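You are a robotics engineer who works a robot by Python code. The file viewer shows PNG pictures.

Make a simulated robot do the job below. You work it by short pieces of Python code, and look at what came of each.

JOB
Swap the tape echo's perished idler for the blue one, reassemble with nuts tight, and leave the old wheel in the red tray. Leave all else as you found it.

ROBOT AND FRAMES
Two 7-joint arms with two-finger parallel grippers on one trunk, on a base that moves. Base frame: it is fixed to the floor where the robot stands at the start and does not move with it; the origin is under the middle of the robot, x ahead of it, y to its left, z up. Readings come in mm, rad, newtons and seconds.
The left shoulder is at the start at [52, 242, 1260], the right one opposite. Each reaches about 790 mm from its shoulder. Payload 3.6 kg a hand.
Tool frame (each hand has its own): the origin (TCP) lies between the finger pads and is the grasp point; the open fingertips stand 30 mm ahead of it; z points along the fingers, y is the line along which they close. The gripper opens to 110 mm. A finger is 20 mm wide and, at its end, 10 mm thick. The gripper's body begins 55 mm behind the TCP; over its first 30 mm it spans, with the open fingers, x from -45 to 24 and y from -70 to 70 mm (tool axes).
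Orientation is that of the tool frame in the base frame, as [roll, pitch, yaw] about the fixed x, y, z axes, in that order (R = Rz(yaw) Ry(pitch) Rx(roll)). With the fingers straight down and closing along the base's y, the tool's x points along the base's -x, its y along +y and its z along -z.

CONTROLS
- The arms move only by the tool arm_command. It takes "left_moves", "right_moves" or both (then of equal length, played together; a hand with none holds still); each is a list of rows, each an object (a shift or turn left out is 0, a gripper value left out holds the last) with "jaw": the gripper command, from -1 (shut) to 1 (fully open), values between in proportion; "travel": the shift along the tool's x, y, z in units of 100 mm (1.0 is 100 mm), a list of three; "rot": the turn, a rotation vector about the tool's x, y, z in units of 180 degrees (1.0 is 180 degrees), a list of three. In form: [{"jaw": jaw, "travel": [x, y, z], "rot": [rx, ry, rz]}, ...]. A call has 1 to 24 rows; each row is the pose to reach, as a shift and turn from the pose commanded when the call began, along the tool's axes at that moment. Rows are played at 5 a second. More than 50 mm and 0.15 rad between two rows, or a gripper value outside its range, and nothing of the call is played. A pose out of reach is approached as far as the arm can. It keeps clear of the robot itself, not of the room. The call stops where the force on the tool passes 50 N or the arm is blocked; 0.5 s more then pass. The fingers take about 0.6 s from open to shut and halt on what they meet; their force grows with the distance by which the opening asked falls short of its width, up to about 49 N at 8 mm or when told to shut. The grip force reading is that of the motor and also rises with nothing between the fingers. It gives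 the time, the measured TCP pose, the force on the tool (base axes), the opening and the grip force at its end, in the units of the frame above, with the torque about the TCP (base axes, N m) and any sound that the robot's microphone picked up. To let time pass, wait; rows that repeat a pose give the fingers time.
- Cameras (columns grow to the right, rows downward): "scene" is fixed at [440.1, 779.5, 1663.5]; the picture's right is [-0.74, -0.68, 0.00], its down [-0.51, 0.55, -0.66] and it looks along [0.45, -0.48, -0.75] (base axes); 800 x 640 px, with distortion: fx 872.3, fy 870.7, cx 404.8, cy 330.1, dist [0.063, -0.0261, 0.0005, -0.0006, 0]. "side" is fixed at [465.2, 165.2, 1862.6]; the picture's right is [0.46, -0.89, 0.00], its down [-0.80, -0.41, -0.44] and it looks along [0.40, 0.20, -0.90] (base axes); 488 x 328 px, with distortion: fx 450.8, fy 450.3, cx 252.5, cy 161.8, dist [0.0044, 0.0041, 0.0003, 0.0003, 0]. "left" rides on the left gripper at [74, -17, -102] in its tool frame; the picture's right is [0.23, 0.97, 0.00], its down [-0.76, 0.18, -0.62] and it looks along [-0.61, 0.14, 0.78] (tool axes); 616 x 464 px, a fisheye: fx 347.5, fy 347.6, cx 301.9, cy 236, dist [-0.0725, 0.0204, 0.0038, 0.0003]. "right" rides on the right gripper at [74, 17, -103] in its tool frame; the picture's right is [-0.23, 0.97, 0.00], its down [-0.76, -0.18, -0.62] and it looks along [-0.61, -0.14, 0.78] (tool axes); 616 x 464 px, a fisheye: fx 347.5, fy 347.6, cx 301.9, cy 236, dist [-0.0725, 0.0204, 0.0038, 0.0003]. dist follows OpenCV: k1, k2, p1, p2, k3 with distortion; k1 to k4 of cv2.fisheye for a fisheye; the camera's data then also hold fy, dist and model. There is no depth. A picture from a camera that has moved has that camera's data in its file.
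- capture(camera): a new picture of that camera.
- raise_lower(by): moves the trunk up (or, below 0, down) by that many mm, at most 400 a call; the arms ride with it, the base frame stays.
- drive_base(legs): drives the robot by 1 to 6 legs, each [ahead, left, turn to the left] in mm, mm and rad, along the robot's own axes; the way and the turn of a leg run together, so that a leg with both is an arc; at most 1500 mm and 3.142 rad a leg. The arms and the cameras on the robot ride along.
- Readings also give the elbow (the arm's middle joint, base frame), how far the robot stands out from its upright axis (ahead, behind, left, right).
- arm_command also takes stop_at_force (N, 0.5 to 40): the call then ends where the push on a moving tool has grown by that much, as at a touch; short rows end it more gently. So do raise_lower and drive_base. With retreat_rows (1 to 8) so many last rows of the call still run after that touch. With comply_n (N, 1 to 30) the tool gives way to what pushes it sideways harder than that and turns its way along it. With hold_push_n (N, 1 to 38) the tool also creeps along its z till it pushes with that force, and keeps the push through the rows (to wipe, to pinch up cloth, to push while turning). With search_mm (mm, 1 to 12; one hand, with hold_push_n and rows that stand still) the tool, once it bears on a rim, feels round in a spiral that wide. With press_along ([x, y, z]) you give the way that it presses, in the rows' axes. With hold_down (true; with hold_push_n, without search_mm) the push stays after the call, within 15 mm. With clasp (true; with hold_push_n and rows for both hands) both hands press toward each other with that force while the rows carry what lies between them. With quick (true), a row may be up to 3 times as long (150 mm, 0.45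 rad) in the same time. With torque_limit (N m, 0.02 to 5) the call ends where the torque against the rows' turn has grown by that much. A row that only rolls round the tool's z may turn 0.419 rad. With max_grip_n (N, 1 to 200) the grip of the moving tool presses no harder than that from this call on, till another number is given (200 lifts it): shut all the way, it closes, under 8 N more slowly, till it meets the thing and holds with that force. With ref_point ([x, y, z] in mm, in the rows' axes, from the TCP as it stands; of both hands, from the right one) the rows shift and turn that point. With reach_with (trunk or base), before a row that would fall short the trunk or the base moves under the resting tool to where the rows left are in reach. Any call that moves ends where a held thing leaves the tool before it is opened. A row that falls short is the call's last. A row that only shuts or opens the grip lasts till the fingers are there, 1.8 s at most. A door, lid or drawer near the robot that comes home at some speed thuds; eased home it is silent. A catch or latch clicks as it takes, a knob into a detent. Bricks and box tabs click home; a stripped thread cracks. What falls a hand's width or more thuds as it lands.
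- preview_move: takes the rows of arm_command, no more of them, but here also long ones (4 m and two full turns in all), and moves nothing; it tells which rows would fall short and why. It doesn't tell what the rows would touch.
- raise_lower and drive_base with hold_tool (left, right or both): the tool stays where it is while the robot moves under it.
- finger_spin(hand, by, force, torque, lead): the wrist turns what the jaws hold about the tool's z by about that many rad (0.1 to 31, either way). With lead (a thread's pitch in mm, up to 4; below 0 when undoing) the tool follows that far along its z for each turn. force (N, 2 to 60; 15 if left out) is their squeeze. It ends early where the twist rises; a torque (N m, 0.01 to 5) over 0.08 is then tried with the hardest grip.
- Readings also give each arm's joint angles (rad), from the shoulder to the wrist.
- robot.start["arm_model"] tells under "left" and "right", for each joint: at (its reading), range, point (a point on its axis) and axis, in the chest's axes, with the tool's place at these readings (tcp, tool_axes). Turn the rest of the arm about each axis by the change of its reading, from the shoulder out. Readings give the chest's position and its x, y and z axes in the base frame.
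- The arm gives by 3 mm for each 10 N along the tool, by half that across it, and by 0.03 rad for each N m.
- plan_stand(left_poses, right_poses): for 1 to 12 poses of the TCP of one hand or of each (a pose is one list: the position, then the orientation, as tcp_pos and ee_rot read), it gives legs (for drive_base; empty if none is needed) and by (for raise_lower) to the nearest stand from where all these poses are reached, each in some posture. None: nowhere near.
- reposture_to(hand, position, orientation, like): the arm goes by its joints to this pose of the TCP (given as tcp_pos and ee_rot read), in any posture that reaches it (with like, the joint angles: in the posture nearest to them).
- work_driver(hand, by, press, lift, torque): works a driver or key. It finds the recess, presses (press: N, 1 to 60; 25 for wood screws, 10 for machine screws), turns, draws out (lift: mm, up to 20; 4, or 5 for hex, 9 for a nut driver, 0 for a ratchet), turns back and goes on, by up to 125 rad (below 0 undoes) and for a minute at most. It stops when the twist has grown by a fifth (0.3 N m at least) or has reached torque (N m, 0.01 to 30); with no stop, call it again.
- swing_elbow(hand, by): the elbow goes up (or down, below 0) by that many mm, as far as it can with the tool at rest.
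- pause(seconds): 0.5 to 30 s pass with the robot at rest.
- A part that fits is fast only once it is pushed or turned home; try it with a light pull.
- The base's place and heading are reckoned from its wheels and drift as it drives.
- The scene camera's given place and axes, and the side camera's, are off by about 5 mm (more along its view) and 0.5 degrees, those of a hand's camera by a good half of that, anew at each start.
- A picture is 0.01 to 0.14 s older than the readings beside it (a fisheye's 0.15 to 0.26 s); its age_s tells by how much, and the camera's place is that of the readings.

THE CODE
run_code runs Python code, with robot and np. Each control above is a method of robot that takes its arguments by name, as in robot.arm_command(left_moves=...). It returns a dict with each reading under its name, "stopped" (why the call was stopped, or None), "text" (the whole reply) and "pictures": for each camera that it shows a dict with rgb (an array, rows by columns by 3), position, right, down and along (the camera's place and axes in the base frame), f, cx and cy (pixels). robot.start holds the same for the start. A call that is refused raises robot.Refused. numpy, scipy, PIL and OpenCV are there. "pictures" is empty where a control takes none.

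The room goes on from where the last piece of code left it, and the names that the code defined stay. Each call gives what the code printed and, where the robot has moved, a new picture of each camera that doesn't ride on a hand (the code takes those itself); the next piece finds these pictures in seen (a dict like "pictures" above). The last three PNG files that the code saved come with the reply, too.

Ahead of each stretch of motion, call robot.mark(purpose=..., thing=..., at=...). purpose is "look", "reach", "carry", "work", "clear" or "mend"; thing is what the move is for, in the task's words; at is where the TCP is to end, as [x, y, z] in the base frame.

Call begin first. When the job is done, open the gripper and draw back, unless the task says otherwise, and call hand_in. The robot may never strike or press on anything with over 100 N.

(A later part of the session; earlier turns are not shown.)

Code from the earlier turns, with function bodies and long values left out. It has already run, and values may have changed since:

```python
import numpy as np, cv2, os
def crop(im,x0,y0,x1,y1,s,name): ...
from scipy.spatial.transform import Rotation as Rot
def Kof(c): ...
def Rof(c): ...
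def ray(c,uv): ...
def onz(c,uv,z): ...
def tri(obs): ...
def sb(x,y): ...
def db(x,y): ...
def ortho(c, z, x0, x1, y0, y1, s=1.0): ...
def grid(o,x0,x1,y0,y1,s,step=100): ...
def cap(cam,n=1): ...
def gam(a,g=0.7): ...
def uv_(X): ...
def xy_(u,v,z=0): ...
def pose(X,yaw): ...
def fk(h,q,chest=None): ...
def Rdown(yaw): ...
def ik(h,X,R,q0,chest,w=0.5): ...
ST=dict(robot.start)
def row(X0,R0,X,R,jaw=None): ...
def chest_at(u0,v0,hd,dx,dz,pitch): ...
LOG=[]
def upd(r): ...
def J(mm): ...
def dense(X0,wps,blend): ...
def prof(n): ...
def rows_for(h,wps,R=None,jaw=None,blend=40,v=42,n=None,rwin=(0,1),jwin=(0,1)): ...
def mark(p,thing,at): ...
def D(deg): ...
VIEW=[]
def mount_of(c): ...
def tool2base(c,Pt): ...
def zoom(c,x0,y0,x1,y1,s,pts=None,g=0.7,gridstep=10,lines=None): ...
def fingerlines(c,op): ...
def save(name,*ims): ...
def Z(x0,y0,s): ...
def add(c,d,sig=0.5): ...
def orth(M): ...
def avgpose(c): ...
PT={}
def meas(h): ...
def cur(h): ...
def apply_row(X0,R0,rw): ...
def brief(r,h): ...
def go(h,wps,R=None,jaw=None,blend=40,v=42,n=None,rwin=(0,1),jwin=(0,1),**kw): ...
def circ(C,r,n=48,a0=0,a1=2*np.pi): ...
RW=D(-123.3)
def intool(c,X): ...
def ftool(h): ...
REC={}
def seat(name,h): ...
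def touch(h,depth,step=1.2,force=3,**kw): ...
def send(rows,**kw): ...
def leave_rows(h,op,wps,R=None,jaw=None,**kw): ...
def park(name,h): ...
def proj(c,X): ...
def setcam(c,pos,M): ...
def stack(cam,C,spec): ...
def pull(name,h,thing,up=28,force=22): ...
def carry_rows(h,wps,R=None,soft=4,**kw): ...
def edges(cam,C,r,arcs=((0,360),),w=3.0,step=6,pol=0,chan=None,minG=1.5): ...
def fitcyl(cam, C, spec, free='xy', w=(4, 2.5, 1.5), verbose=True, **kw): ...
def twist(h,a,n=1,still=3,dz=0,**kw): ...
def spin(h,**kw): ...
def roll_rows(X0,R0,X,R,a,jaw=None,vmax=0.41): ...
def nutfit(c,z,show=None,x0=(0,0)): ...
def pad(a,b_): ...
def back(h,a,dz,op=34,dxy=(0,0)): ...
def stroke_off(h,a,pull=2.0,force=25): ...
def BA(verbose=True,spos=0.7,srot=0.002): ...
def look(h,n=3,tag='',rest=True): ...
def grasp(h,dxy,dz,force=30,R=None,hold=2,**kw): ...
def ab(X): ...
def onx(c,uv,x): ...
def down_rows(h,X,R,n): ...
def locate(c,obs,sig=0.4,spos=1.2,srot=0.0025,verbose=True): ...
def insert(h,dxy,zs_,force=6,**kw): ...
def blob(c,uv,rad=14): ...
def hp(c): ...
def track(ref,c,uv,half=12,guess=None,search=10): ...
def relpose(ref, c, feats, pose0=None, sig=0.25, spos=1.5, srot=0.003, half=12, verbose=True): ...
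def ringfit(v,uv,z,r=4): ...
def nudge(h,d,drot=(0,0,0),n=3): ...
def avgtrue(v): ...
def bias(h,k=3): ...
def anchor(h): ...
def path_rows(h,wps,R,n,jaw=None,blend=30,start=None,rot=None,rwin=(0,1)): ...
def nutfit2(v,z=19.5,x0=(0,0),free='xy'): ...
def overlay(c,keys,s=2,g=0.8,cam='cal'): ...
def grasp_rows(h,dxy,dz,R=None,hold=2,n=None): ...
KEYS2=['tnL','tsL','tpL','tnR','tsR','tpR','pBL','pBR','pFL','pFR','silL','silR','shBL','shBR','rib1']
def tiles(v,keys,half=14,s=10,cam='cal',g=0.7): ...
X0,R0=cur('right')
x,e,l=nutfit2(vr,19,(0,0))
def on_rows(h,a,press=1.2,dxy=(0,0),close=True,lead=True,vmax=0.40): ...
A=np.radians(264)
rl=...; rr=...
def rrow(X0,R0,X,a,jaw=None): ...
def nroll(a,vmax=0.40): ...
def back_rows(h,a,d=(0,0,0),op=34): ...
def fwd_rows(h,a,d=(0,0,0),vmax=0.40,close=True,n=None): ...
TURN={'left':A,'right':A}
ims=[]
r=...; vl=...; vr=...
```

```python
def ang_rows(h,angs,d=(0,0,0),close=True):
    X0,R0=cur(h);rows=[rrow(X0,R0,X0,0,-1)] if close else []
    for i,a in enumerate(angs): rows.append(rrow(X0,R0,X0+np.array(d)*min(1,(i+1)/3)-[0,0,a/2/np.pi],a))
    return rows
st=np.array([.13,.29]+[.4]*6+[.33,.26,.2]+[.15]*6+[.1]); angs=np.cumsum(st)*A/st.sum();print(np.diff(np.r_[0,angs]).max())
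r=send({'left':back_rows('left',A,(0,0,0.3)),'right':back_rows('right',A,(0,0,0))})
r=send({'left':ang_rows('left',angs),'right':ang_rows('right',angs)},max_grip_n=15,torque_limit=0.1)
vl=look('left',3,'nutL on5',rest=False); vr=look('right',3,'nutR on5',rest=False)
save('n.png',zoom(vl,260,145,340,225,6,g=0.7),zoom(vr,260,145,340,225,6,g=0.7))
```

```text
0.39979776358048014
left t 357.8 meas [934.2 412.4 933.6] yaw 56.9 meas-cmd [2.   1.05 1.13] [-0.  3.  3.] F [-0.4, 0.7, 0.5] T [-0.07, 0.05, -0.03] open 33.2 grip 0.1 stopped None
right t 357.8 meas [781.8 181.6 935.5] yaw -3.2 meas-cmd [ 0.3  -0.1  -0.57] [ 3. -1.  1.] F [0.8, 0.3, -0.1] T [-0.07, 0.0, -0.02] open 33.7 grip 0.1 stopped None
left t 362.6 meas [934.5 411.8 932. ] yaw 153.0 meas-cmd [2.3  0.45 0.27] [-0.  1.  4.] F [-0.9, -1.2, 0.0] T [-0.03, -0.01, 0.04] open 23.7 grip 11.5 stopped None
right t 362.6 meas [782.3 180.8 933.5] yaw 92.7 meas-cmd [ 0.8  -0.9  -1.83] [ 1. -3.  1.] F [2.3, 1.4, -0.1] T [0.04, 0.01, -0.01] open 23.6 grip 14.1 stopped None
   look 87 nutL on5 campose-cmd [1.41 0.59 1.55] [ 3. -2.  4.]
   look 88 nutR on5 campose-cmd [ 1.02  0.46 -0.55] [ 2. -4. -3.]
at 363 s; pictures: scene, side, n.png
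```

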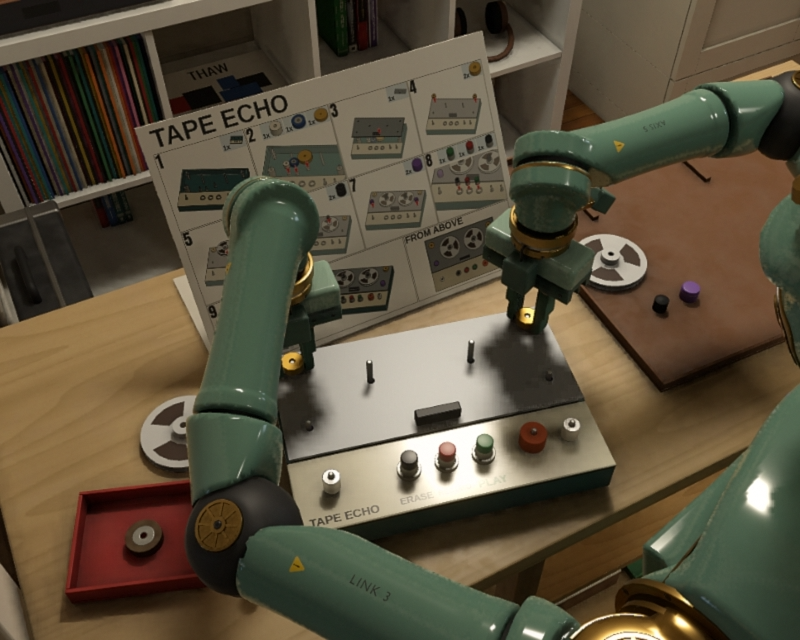

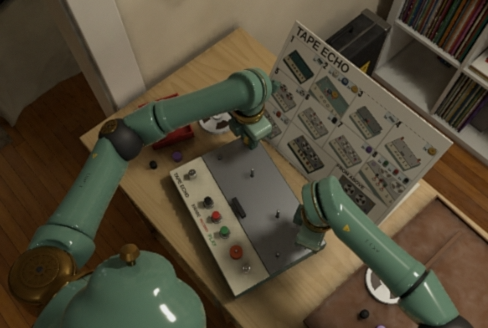

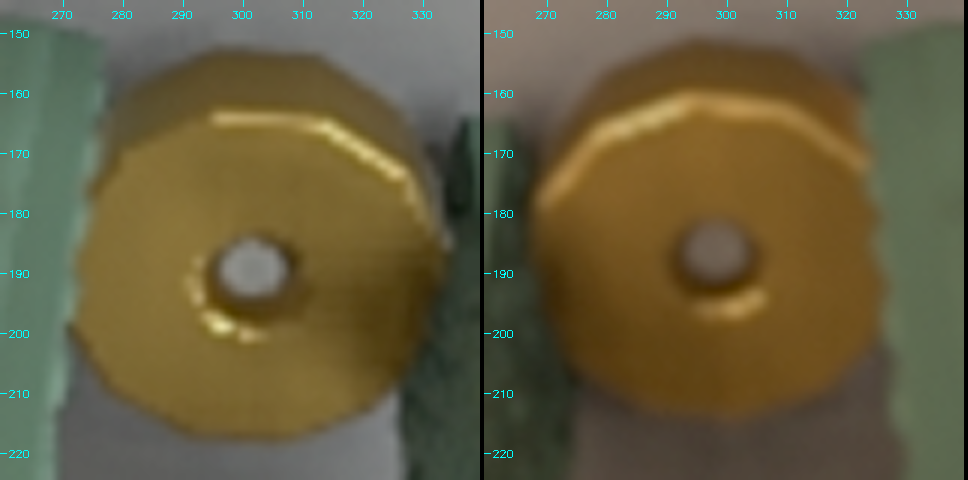

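```python
bl=back_rows('left',np.radians(210),(0,0,0));br=back_rows('right',np.radians(240),(0,0,0))
bl,br=pad(bl,br)
r=send({'left':bl,'right':br})
angs=np.cumsum([.05]+[.085]*22)
r=send({'left':ang_rows('left',angs),'right':ang_rows('right',angs)},max_grip_n=30,torque_limit=0.1)
vl=look('left',3,'nutL on6'); print(ST.get('right_mean force'),ST['right_torque']); vr=look('right',3,'nutR on6',rest=False)
save('n.png',zoom(vl,260,145,340,225,6,g=0.7),zoom(vr,260,145,340,225,6,g=0.7))
```

```text
left t 366.1 meas [932.  412.3 932.3] yaw 3.1 meas-cmd [-0.2   0.95  0.57] [-1.  2.  7.] F [0.9, -0.2, 0.0] T [-0.01, -0.05, 0.0] open 33.5 grip 0.1 stopped None
right t 366.1 meas [783.  182.9 933.9] yaw -27.4 meas-cmd [ 1.5   1.2  -1.43] [-0.  6. -2.] F [0.1, 0.0, -0.1] T [-0.03, 0.01, 0.0] open 33.5 grip 0.0 stopped None
left t 371.8 meas [933.  410.9 933.6] yaw -98.2 meas-cmd [ 0.8  -0.45  2.15] [-2. -0.  1.] F [1.9, 0.0, -0.3] T [0.0, -0.02, 0.03] open 24.6 grip 27.3 stopped stopped in row 23 (left hand): the torque grew by the amount asked; the commanded pose is now the measured one
   >> stopped in row 23 (left hand): the torque grew by the amount asked; the commanded pose is now the measured one
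right t 371.8 meas [782.9 182.2 933.8] yaw -128.7 meas-cmd [ 1.4   0.5  -1.25] [ 1. -2. -1.] F [2.5, 0.8, 0.4] T [0.0, -0.02, -0.02] open 23.2 grip 28.3 stopped stopped in row 23 (left hand): the torque grew by the amount asked; the commanded pose is now the measured one
   >> stopped in row 23 (left hand): the torque grew by the amount asked; the commanded pose is now the measured one
   rest F [1.85, -0.34, -0.13] T [-0.05, 0.01, 0.01]
   look 89 nutL on6 campose-cmd [ 1.39 -0.02  2.62] [-0.  5.  3.]
[2.09, 0.39, -0.18] [-0.02, -0.02, -0.04]
   look 90 nutR on6 campose-cmd [ 2.29  1.14 -1.96] [ 2. -2.  1.]
at 372 s; pictures: scene, side, n.png
```

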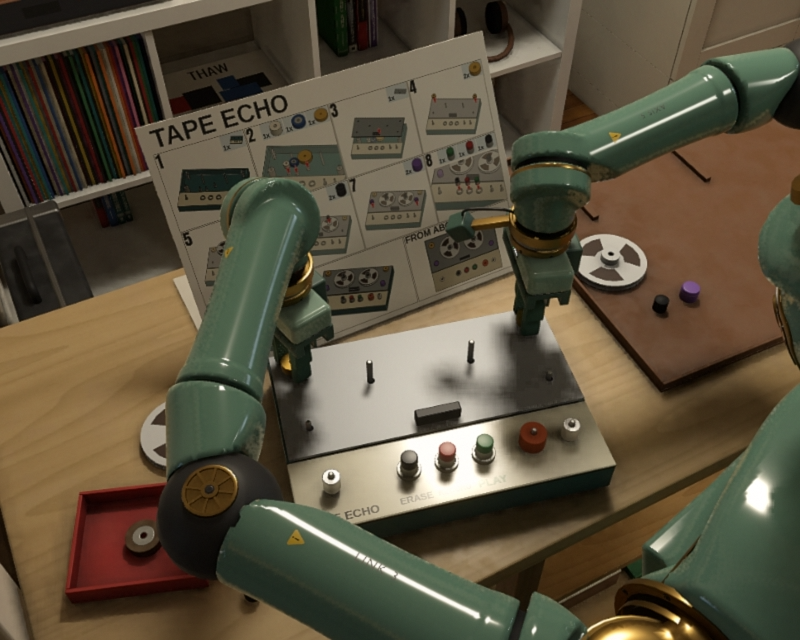

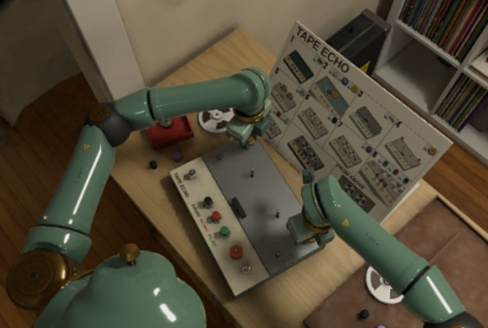

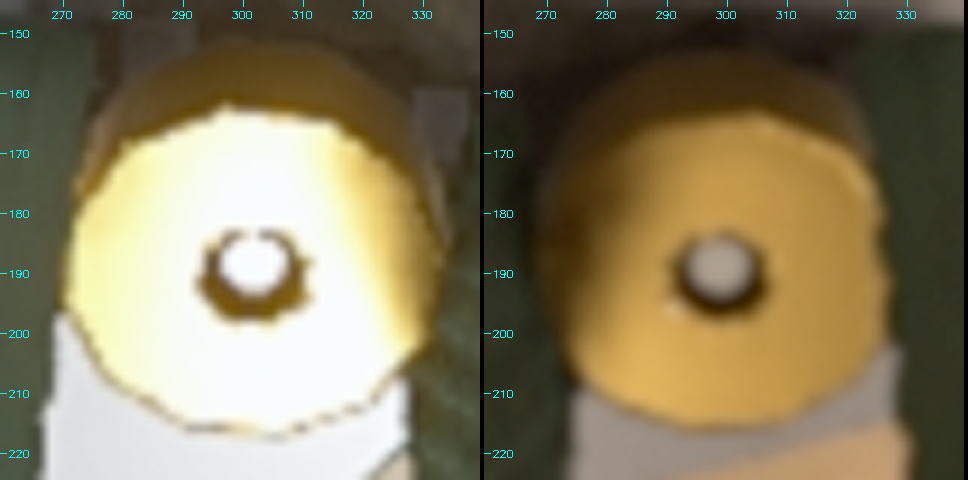

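```python
y0=meas('left')[1]
X0,R0=cur('left')
rows=[rrow(X0,R0,X0,0,-1)]+[rrow(X0,R0,X0,0.025*(i+1)) for i in range(20)]
mark('work','tighten the left nut',X0)
r=send({'left':rows},max_grip_n=45,torque_limit=0.22)
print('turned',np.degrees(Rot.from_matrix(y0.T@meas('left')[1]).as_rotvec()))
vl2=look('left',3,'nutL tight',rest=False)
save('n.png',zoom(vl,260,145,340,225,6,g=1.2),zoom(vl2,260,145,340,225,6,g=1.2))
```

```text
left t 376.2 meas [933.1 411.  933.6] yaw -107.6 meas-cmd [ 0.9  -0.35  2.15] [-6.  5. -0.] F [-1.3, -1.9, -0.3] T [-0.03, 0.21, 0.05] open 24.1 grip 47.4 stopped stopped in row 9 (left hand): the torque grew by the amount asked; the commanded pose is now the measured one
   >> stopped in row 9 (left hand): the torque grew by the amount asked; the commanded pose is now the measured one
turned [ 0.1  -0.27  9.34]
   look 91 nutL tight campose-cmd [2.91 1.28 2.88] [-5.  9. -2.]
at 376 s; pictures: scene, side, n.png
```

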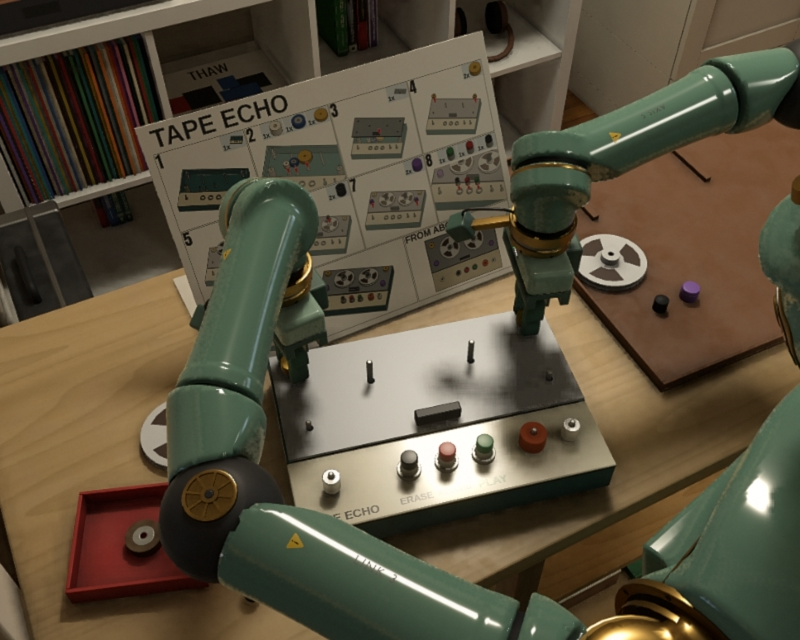

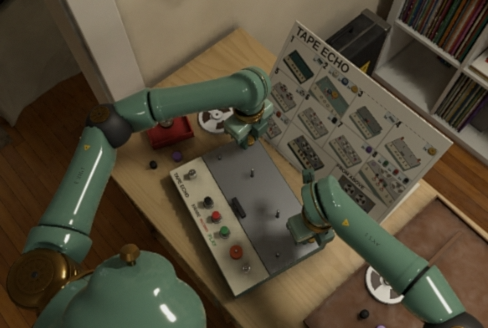

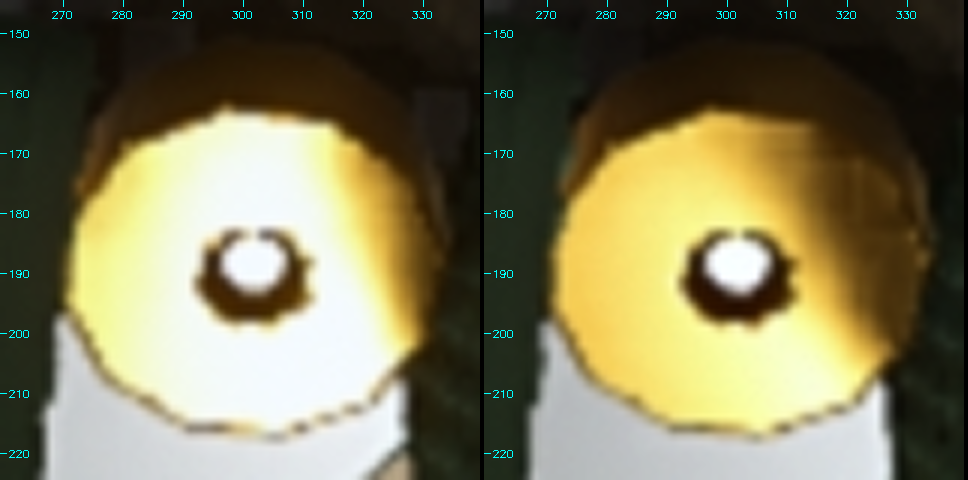

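```python
def yawof(e): return ((np.degrees(e[2]))%360)-180
print(list(LOG[-1].keys()))
for i,l in enumerate(LOG):
    for h in('left','right'):
        p=l.get(h+'_tcp_pos')
        if p is None: continue
        tgt=PT['tnL'] if h=='left' else PT['tnR']
        if np.linalg.norm(np.array(p[:2])-tgt[:2])<6 and p[2]<945 and l['t']<250:
            print(i,h,l['t'],p,'yaw %.1f'%yawof(l[h+'_ee_rot']),'T',l.get(h+'_torque'),'open',l.get(h+'_opening'),l.get(h+'_grip_force'),l.get('stopped'))
            for s_ in l.get('text','').split('\n'):
                if any(w in s_ for w in('twist','rolled','sound','torque grew')): print('       ',s_[:250])
```

```text
['stopped', 'text', 't', 'left_tcp_pos', 'left_ee_rot', 'left_ft_force', 'left_torque', 'left_opening', 'left_grip_force', 'left_joint angles', 'left_elbow', 'right_tcp_pos', 'right_ee_rot', 'right_ft_force', 'right_torque', 'right_opening', 'right_grip_force', 'right_joint angles', 'right_elbow', "left joints allow a turn about the tool's z of", 'trunk travel left (down, up)', 'robot x, y, heading', 'stands out', 'chest position', 'chest axes', 'stopped in row 9 (left hand)']
19 left 50.9 [933.8, 411.5, 930.5] yaw -123.2 T [-0.02, -0.01, -0.01] open 24.8 48.9 None
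20 left 51.8 [933.8, 411.5, 930.5] yaw -122.8 T [-0.01, 0.03, -0.03] open 24.8 48.7 None
21 left 52.7 [933.8, 411.5, 930.6] yaw -121.3 T [0.0, -0.01, -0.04] open 24.8 48.7 None
22 left 53.6 [933.7, 411.5, 930.6] yaw -118.0 T [-0.04, -0.02, -0.05] open 24.8 49.3 None
23 left 75.9 [935.2, 410.8, 931.3] yaw 62.3 T [-0.04, 0.0, 0.01] open 39.4 0.0 None
        fingers rolled: -6.283
24 left 140.8 [932.9, 413.3, 934.4] yaw 93.3 T [0.02, 0.01, -0.02] open 39.4 0.0 None
        fingers rolled: -16.232
25 left 144.6 [933.1, 413.1, 934.6] yaw 153.2 T [-0.01, 0.01, -0.02] open 39.4 0.1 None
26 left 149.1 [933.7, 411.5, 936.2] yaw 63.5 T [0.03, 0.0, -0.02] open 23.4 21.1 None
45 right 194.1 [781.3, 180.7, 932.5] yaw 146.8 T [-0.02, -0.02, 0.01] open 25.2 28.0 None
46 right 198.4 [782.6, 180.9, 932.9] yaw -3.2 T [0.07, 0.01, -0.03] open 25.2 27.8 None
47 right 202.3 [781.1, 180.6, 934.8] yaw 86.6 T [0.02, 0.01, 0.01] open 34.1 0.1 None
48 right 206.4 [781.3, 180.6, 934.8] yaw -3.2 T [0.01, 0.02, 0.01] open 25.1 22.5 None
49 right 210.5 [781.9, 182.0, 933.5] yaw 86.5 T [-0.02, 0.01, 0.0] open 34.1 0.0 None
50 right 214.6 [782.0, 180.9, 935.5] yaw -3.1 T [0.0, -0.06, 0.01] open 24.9 22.4 None
51 right 218.9 [782.8, 181.6, 935.3] yaw 86.3 T [-0.03, -0.03, -0.03] open 33.7 0.0 None
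52 right 223.1 [781.3, 180.9, 934.9] yaw -3.4 T [-0.04, -0.03, -0.04] open 25.0 22.2 None
53 right 227.0 [781.9, 181.7, 935.3] yaw 86.6 T [0.0, -0.01, 0.0] open 34.0 0.0 None
54 right 231.1 [781.7, 181.1, 936.1] yaw -3.5 T [-0.03, -0.06, 0.03] open 24.6 22.3 None
55 right 235.0 [782.1, 181.5, 936.2] yaw 86.6 T [0.02, -0.05, 0.0] open 34.1 0.0 None
56 right 239.2 [783.1, 181.9, 939.3] yaw -3.0 T [-0.01, -0.08, -0.02] open 25.0 22.5 None
at 376 s; pictures: none, as the robot has not moved
```

```python
y0=meas('left')[1];X0,R0=cur('left')
r=send({'left':[rrow(X0,R0,X0,0.025*(i+1)) for i in range(18)]},torque_limit=0.33)
print('turned L',np.degrees(Rot.from_matrix(y0.T@meas('left')[1]).as_rotvec()))
vl3=look('left',3,'nutL tight2',rest=False)
save('n.png',zoom(vl2,260,145,340,225,6,g=1.2),zoom(vl3,260,145,340,225,6,g=1.2))
if r['stopped'] and 'crack' not in r['text']:
    y0=meas('right')[1];X0,R0=cur('right')
    mark('work','tighten the right nut',X0)
    r=send({'right':[rrow(X0,R0,X0,0,-1)]+[rrow(X0,R0,X0,0.035*(i+1)) for i in range(23)]},max_grip_n=45,torque_limit=0.36)
    print('turned R',np.degrees(Rot.from_matrix(y0.T@meas('right')[1]).as_rotvec()))
    vr2=look('right',3,'nutR tight',rest=False)
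    save('m.png',zoom(vr,260,145,340,225,6,g=.7),zoom(vr2,260,145,340,225,6,g=.7))
```

```text
left t 380.1 meas [933.  411.  933.5] yaw -116.4 meas-cmd [ 0.8  -0.35  2.05] [-3.  5.  0.] F [3.2, -1.6, 0.5] T [-0.04, -0.18, -0.04] open 24.2 grip 47.8 stopped stopped in row 8 (left hand): the torque grew by the amount asked; the commanded pose is now the measured one
   >> stopped in row 8 (left hand): the torque grew by the amount asked; the commanded pose is now the measured one
turned L [0.05 0.14 8.82]
   look 92 nutL tight2 campose-cmd [2.09 0.17 3.18] [-2.  4.  2.]
right t 386.6 meas [783.2 181.7 933.7] yaw -161.7 meas-cmd [ 1.7   0.   -1.35] [ 0. -2. -0.] F [0.9, 0.3, -0.1] T [-0.24, -0.05, 0.01] open 23.0 grip 47.8 stopped stopped in row 19 (right hand): the torque grew by the amount asked; the commanded pose is now the measured one
   >> stopped in row 19 (right hand): the torque grew by the amount asked; the commanded pose is now the measured one
turned R [-0.07 -0.02 33.12]
   look 93 nutR tight campose-cmd [ 2.19 -0.39 -1.24] [ 2. -4.  2.]
at 387 s; pictures: scene, side, n.png, m.png
```

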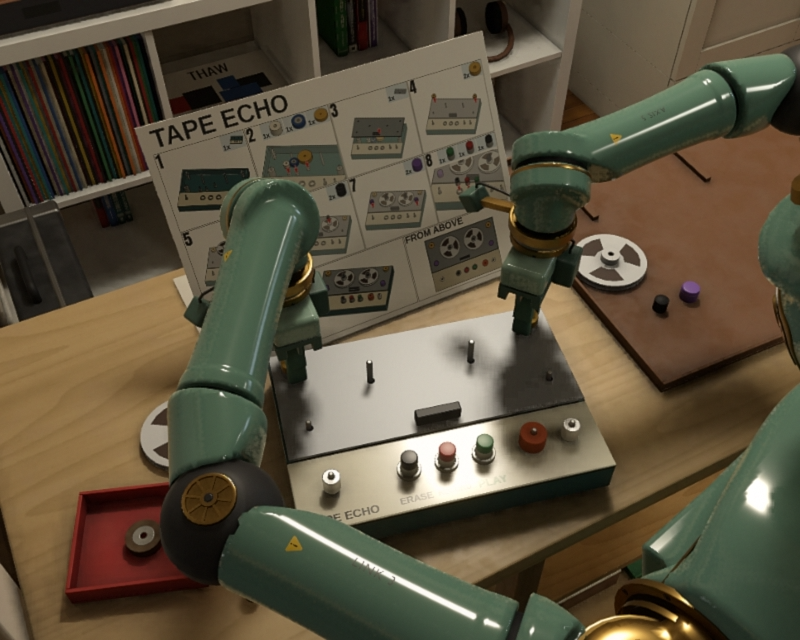

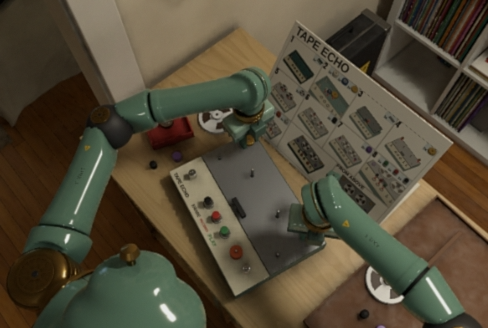

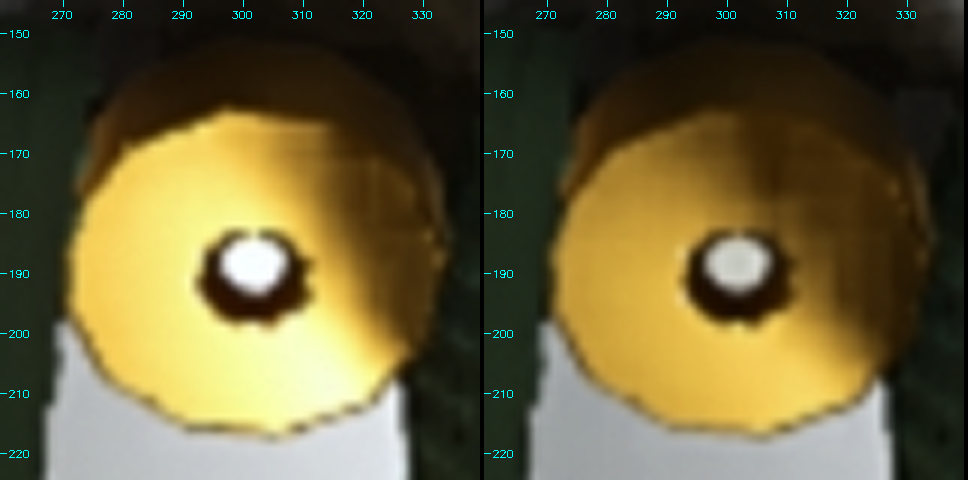

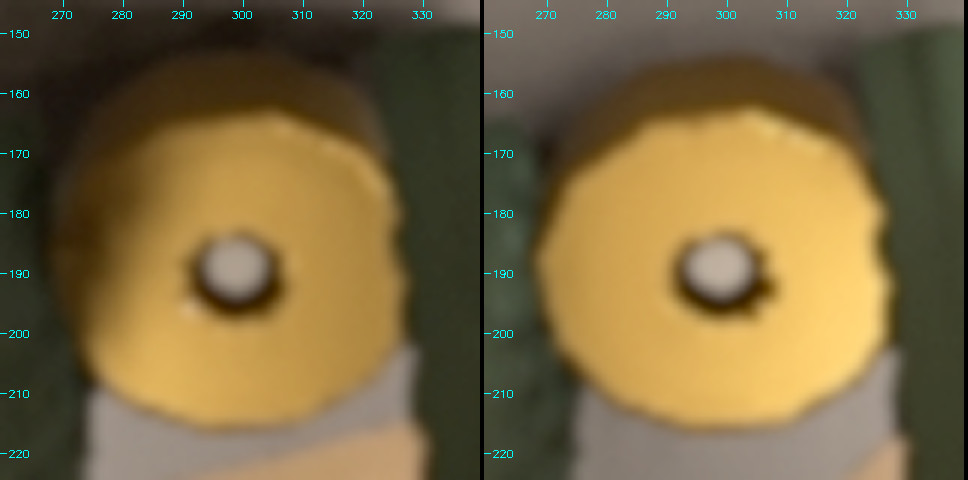

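```python
for k in ['reelL','reelR','capL','capR','purL','purR']:
    R_=REC[k];print(k,'width',R_['width'],'seat',R_['seat'],'seatview',avgpose(R_['seatview'])[0],'up',avgpose(R_['upview'])[0],'park',R_['park'],'parkview',avgpose(R_['parkview'])[0])
save('a.png',*[zoom(REC['reelL'][k],170,60,430,300,2,g=.8,gridstep=20) for k in('seatview','upview','parkview')])
save('b.png',*[zoom(REC['reelR'][k],170,60,430,300,2,g=.8,gridstep=20) for k in('seatview','upview','parkview')])
save('c.png',zoom(VIEW[11],0,0,616,464,1,g=.8,gridstep=0),zoom(VIEW[32],0,0,616,464,1,g=.8,gridstep=0))
print(avgpose(VIEW[11])[0],avgpose(VIEW[32])[0])
```

```text
reelL width 22.7 seat (array([862.28, 364.33, 941.  ]), array([[ 0.55,  0.84,  0.  ],
       [ 0.84, -0.55, -0.  ],
       [ 0.  ,  0.  , -1.  ]])) seatview [860.79 365.53 941.78] up [861.55 365.41 982.03] park (array([985. , 533. , 890.4]), array([[ 0.55,  0.84,  0.  ],
       [ 0.84, -0.55, -0.  ],
       [ 0.  ,  0.  , -1.  ]])) parkview [984.43 534.15 891.32]
reelR width 22.9 seat (array([797.16, 268.55, 942.53]), array([[ 0.55,  0.84, -0.  ],
       [ 0.84, -0.55,  0.  ],
       [ 0.  ,  0.  , -1.  ]])) seatview [795.88 268.76 941.27] up [797.   268.68 983.6 ] park (array([786.86,  -7.58, 896.8 ]), array([[ 0.55,  0.84, -0.  ],
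       [ 0.84, -0.55,  0.  ],
       [ 0.  ,  0.  , -1.  ]])) parkview [786.75  -8.44 897.62]
capL width 16.8 seat (array([861.8 , 362.92, 954.5 ]), array([[ 0.55,  0.84,  0.  ],
       [ 0.84, -0.55, -0.  ],
       [ 0.  ,  0.  , -1.  ]])) seatview [860.1  364.69 953.  ] up [861.07 364.71 982.39] park (array([790. , 603. , 882.8]), array([[ 0.55,  0.84,  0.  ],
       [ 0.84, -0.55, -0.  ],
       [ 0.  ,  0.  , -1.  ]])) parkview [789.07 605.68 882.42]
capR width 17.0 seat (array([797.01, 268.36, 953.31]), array([[ 0.55,  0.84, -0.  ],
       [ 0.84, -0.55,  0.  ],
       [ 0.  ,  0.  , -1.  ]])) seatview [795.15 267.06 953.96] up [796.26 269.19 980.92] park (array([696.31,  12.61, 885.6 ]), array([[ 0.55,  0.84, -0.  ],
       [ 0.84, -0.55,  0.  ],
       [ 0.  ,  0.  , -1.  ]])) parkview [694.86  12.1  887.01]
purL width 22.0 seat (array([863.85, 454.7 , 934.  ]), array([[ 0.55,  0.84,  0.  ],
       [ 0.84, -0.55, -0.  ],
       [-0.  ,  0.  , -1.  ]])) seatview [864.05 454.48 934.65] up [863.57 454.85 961.21] park (array([836. , 563. , 883.7]), array([[ 0.55,  0.84,  0.  ],
       [ 0.84, -0.55, -0.  ],
       [-0.  ,  0.  , -1.  ]])) parkview [835.2  563.69 884.09]
purR width 21.9 seat (array([715.96, 228.52, 933.  ]), array([[ 0.55,  0.84, -0.  ],
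       [ 0.84, -0.55,  0.  ],
       [ 0.  ,  0.  , -1.  ]])) seatview [715.47 228.2  932.69] up [715.77 227.6  960.56] park (array([680.91, -29.68, 887.69]), array([[ 0.55,  0.84, -0.  ],
       [ 0.84, -0.55,  0.  ],
       [ 0.  ,  0.  , -1.  ]])) parkview [680.32 -29.03 887.45]
[860.76 363.14 944.71] [797.77 268.04 942.71]
at 387 s; pictures: a.png, b.png, c.png
```

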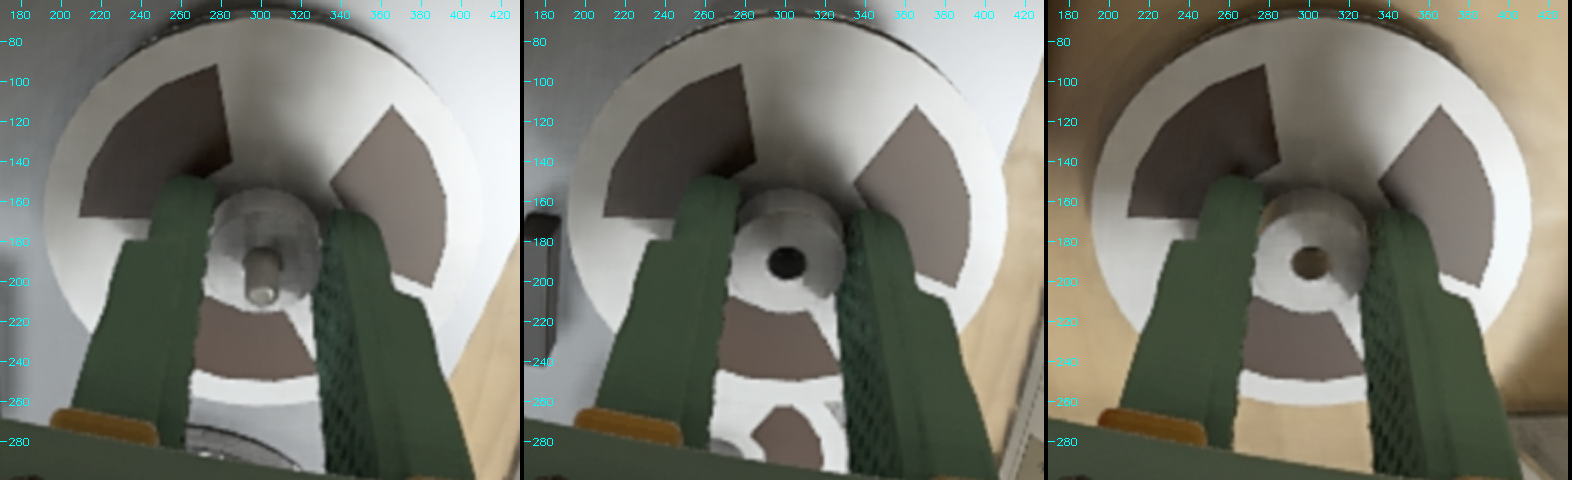

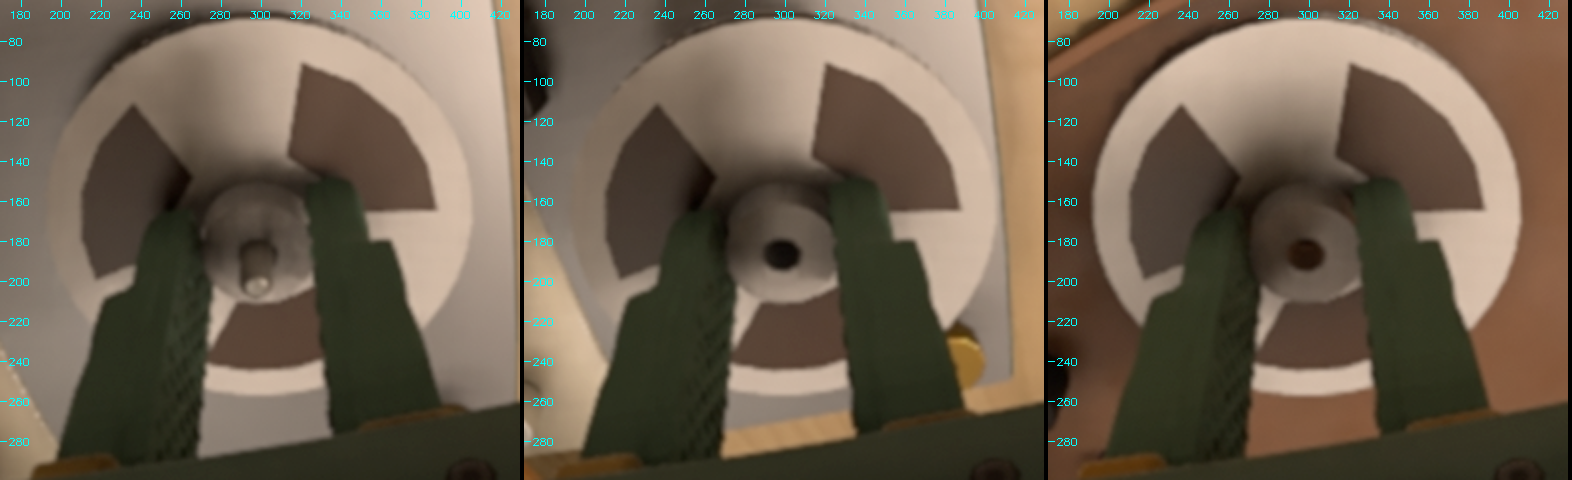

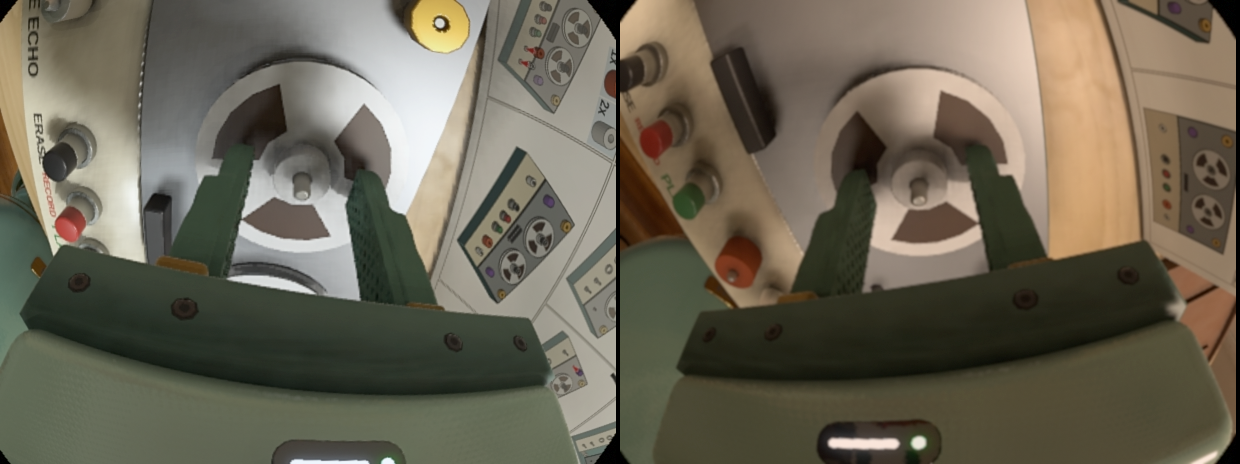

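```python
anchor('left');anchor('right')
Xl,_=cur('left');Xr,_=cur('right')
TL=np.array([984.4,534.1,897.]);TR=np.array([786.8,-8.4,903.])
rl=leave_rows('left',36,[np.r_[Xl[:2],972],np.r_[TL[:2],965],TL],RW,jaw=42,blend=30,v=36,rwin=(0.15,0.8),jwin=(0.15,1))
rr=leave_rows('right',36,[np.r_[Xr[:2],972],np.r_[TR[:2],965],TR],RW,jaw=42,blend=30,v=36,rwin=(0.12,0.85),jwin=(0.15,1))
n=max(len(rl),len(rr))-1
rl=leave_rows('left',36,[np.r_[Xl[:2],972],np.r_[TL[:2],965],TL],RW,jaw=42,blend=30,v=36,n=n,rwin=(0.15,0.8),jwin=(0.15,1))
rr=leave_rows('right',36,[np.r_[Xr[:2],972],np.r_[TR[:2],965],TR],RW,jaw=42,blend=30,v=36,n=n,rwin=(0.12,0.85),jwin=(0.15,1))
print(len(rl),len(rr))
for h,rs in(('left',rl),('right',rr)):
    X0,R0=cur(h);print([np.round(apply_row(X0,R0,w)[0]).tolist() for w in rs])
print(robot.preview_move(left_moves=rl,right_moves=rr)['text'])
mark('reach','the two reels',TL)
r=send({'left':rl,'right':rr})
vl=look('left',3,'reelL pre2'); vr=look('right',3,'reelR pre2',rest=False)
print(avgpose(vl)[0],avgpose(vr)[0])
save('h.png',zoom(vl,0,0,616,464,1,g=.8,gridstep=0),zoom(vr,0,0,616,464,1,g=.8,gridstep=0))
```

```text
11 11
[[934.0, 411.0, 934.0], [934.0, 411.0, 943.0], [936.0, 416.0, 963.0], [946.0, 440.0, 970.0], [956.0, 466.0, 969.0], [967.0, 493.0, 967.0], [978.0, 519.0, 964.0], [984.0, 534.0, 942.0], [984.0, 534.0, 918.0], [984.0, 534.0, 903.0], [984.0, 534.0, 897.0]]
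[[783.0, 182.0, 934.0], [783.0, 182.0, 945.0], [784.0, 171.0, 967.0], [784.0, 137.0, 970.0], [785.0, 102.0, 969.0], [785.0, 67.0, 968.0], [786.0, 32.0, 966.0], [787.0, -1.0, 957.0], [787.0, -8.0, 929.0], [787.0, -8.0, 910.0], [787.0, -8.0, 903.0]]
every row is in reach
left t 389.4 meas [985.9 535.9 896.2] yaw -123.0 meas-cmd [ 1.5  1.8 -0.8] [-1. -1.  5.] F [0.4, 0.1, -0.1] T [-0.01, 0.01, 0.02] open 42.3 grip 0.1 stopped None
right t 389.4 meas [787.   -8.9 904. ] yaw -123.5 meas-cmd [ 0.2 -0.5  1. ] [ 1. -2. -4.] F [0.2, 0.0, -0.2] T [0.01, 0.01, 0.01] open 42.1 grip 0.0 stopped None
   rest F [0.22, -0.09, -0.21] T [0.01, 0.0, -0.01]
   look 94 reelL pre2 campose-cmd [-0.28  1.71  0.62] [2. 2. 7.]
   look 95 reelR pre2 campose-cmd [-0.66  0.28  0.26] [ 1. -1. -3.]
[985.01 535.95 896.81] [786.62  -8.51 903.78]
at 390 s; pictures: scene, side, h.png
```

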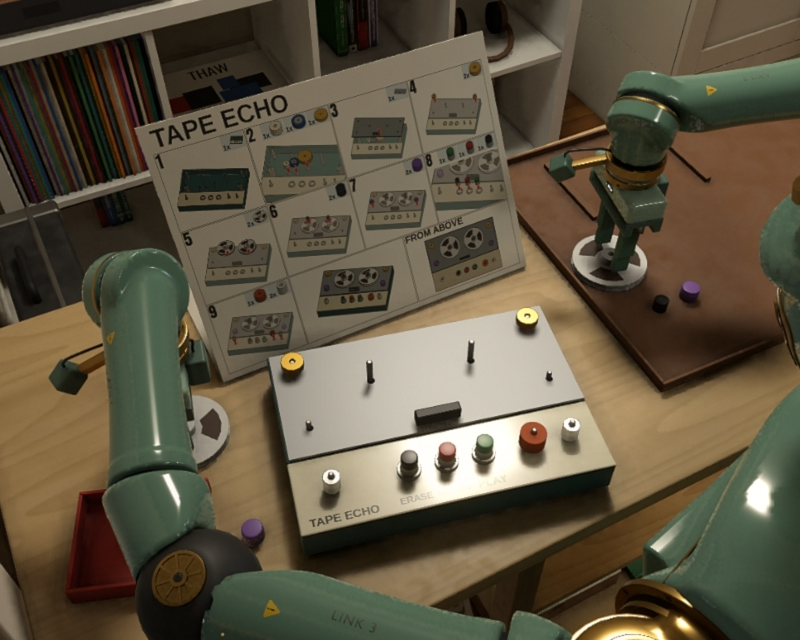

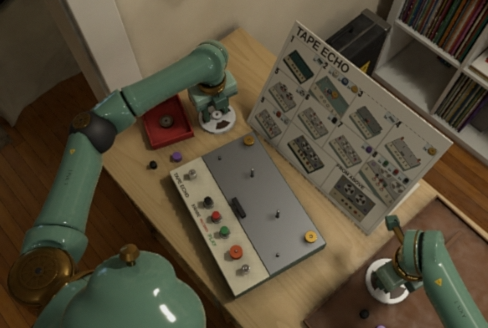

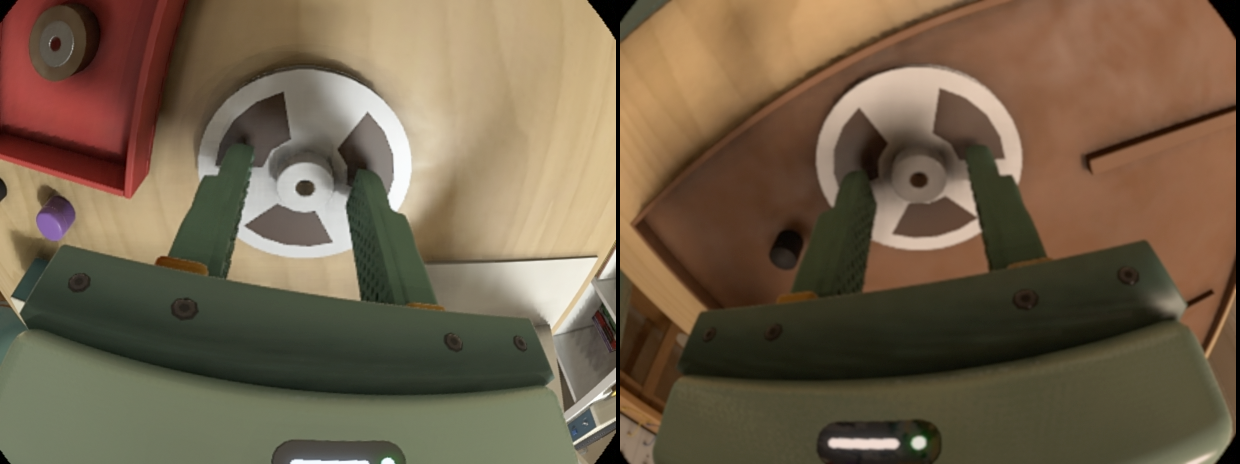

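```python
def reelfit(v,z,r=None,x0=(0,0),free='xyr',w=(6,3,1.5)):
    return fitcyl(v['tool'],[x0[0],x0[1],z],[(0,r or 46.,((100,260),(60,85),(275,300)))],free,w=w)
ims=[]
for k,z in(('reelL',30.7),('reelR',31.2)):
    x,e,l=reelfit(REC[k]['parkview'],z); ims.append(zoom(REC[k]['parkview'],170,50,430,280,2,lines=l,gridstep=0))
save('a.png',*ims)
```

```text
   fit [-1.09 -0.08 30.7   2.1 ] n 25 med 0.13
   fit [ 0.12  0.12 31.2   2.02] n 28 med 0.14
at 390 s; pictures: a.png
```

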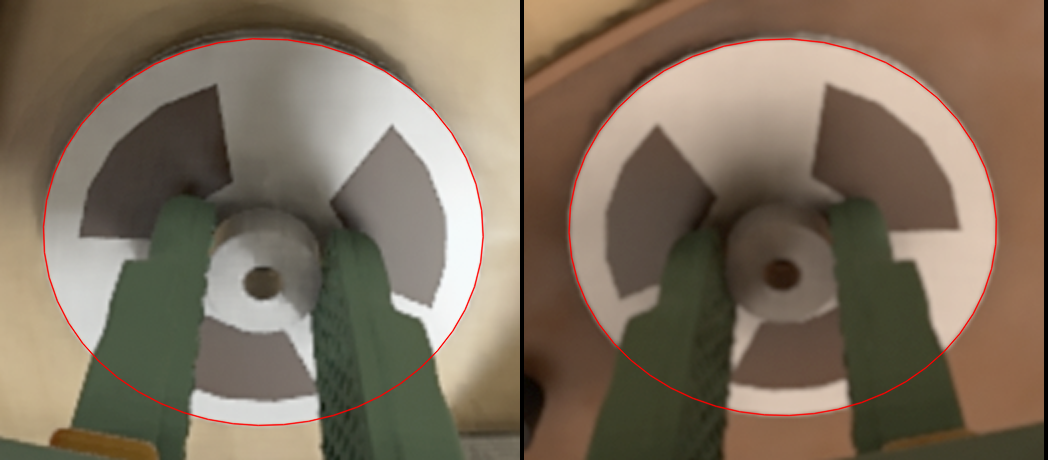

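```python
def reelfit(v,z,r=48.2,x0=(0,0),free='xyz',w=(6,3,1.5)):
    return fitcyl(v['tool'],[x0[0],x0[1],z],[(0,r,((-115,115),(168,192)),-1),(-10.6,3.75,((0,360),),1)],free,w=w,step=4)
ims=[]
for k,z in(('reelL',30.7),('reelR',31.2)):
    for vv in('upview','parkview'):
        x,e,l=reelfit(REC[k][vv],z)
    ims.append(zoom(REC[k]['parkview'],170,50,430,280,2,lines=l,gridstep=0))
save('a.png',*ims);ims=[]
xl,e,l=reelfit(vl,35.5,x0=(-2,1));ims.append(zoom(vl,170,50,430,280,2,lines=l,gridstep=0))
xr,e,l=reelfit(vr,37.5);ims.append(zoom(vr,170,50,430,280,2,lines=l,gridstep=0))
save('b.png',*ims)
```

```text
fit [-1.08 -0.07 30.87  0.  ] n 146 med 0.31
   fit [-1.17 -0.19 30.94  0.  ] n 149 med 0.28
   fit [-0.26  0.02 32.5   0.  ] n 134 med 0.16
   fit [ 0.01  0.1  31.96  0.  ] n 148 med 0.25
   fit [-1.99  1.68 35.91  0.  ] n 149 med 0.30
   fit [-0.2  -0.08 38.69  0.  ] n 148 med 0.17
at 390 s; pictures: a.png, b.png
```

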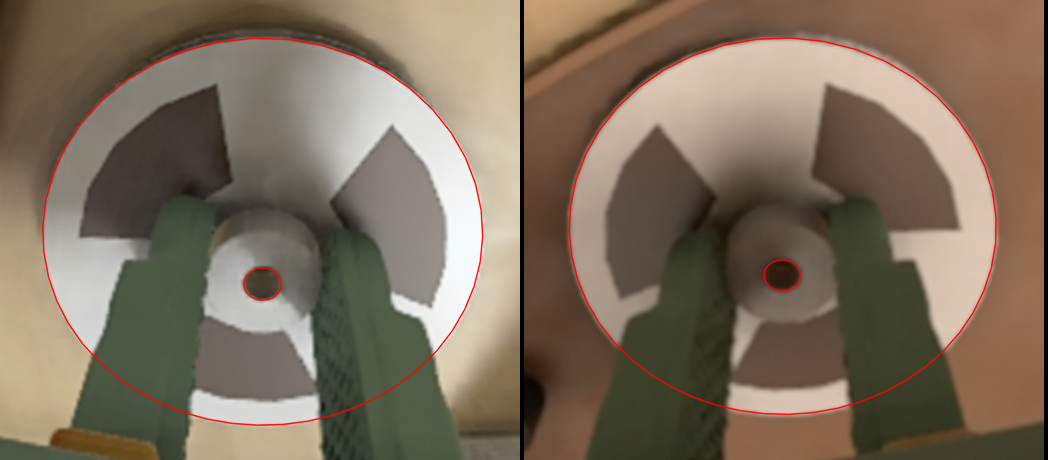

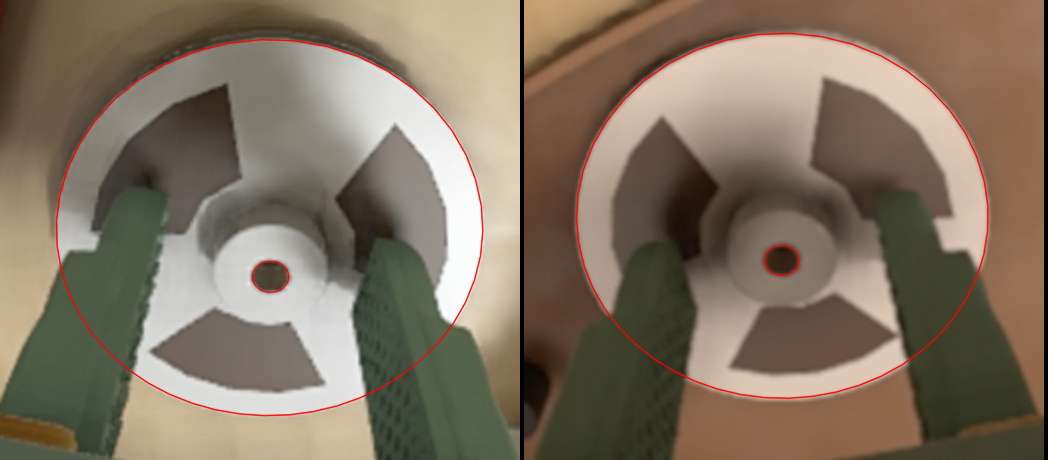

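```python
rl,Xl=grasp_rows('left',(-1.9,1.6),4.6,RW,hold=1); rr,Xr=grasp_rows('right',(-0.2,-0.1),6.8,RW,hold=1)
mark('reach','the two reels',Xl)
r=send({'left':rl,'right':rr},max_grip_n=25)
assert 21<r['left_opening']<24.5 and 21<r['right_opening']<24.5
X0,_=cur('left');T=np.array([859.6,363.6,981.5])
rl=carry_rows('left',[np.r_[X0[:2],992],np.r_[T[:2],992],T],RW,blend=35,v=36)
print([np.round(apply_row(*cur('left'),w)[0]).tolist() for w in rl])
mark('carry','left reel to its spindle',T)
r=send({'left':rl})
vl=look('left',4,'reelL over spindle')
print(avgpose(vl)[0]);xl,e,l=reelfit(vl,31.3)
KEYS3=KEYS2+['nutL','nutR','hBL','hFL','hFR','hBR']
save('l.png',overlay(vl,KEYS3));save('u.png',overlay(REC['reelL']['upview'],KEYS3))
```

```text
left t 392.0 meas [983.7 531.4 891.3] yaw -122.9 meas-cmd [-0.99 -0.23 -1.1 ] [1. 3. 6.] F [-0.4, -0.1, -0.4] T [0.0, 0.04, 0.03] open 23.0 grip 22.4 stopped None
right t 392.0 meas [787.1  -8.3 897.4] yaw -123.0 meas-cmd [0.49 0.21 1.2 ] [ 1. -0.  4.] F [0.0, -1.0, 1.9] T [0.05, 0.02, 0.03] open 23.3 grip 22.5 stopped None
[[985.0, 532.0, 903.0], [985.0, 532.0, 928.0], [985.0, 531.0, 963.0], [973.0, 516.0, 990.0], [953.0, 489.0, 992.0], [932.0, 461.0, 992.0], [911.0, 433.0, 992.0], [891.0, 406.0, 992.0], [873.0, 381.0, 992.0], [862.0, 367.0, 990.0], [860.0, 364.0, 986.0], [860.0, 364.0, 983.0], [860.0, 364.0, 982.0]]
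left t 395.1 meas [860.5 362.5 979.7] yaw -122.8 meas-cmd [ 0.9 -1.1 -1.8] [ 1. -2.  8.] F [-0.9, 0.0, -0.5] T [0.01, 0.0, 0.0] open 23.0 grip 23.0 stopped None
   rest F [-0.07, 0.11, -0.8] T [0.01, -0.03, 0.02]
   look 96 reelL over spindle campose-cmd [1.09 0.05 0.38] [ 3. -1.  6.]
[860.64 363.47 981.74]
   fit [ 1.32 -0.07 31.47  0.  ] n 152 med 0.39
at 396 s; pictures: scene, side, l.png, u.png
```

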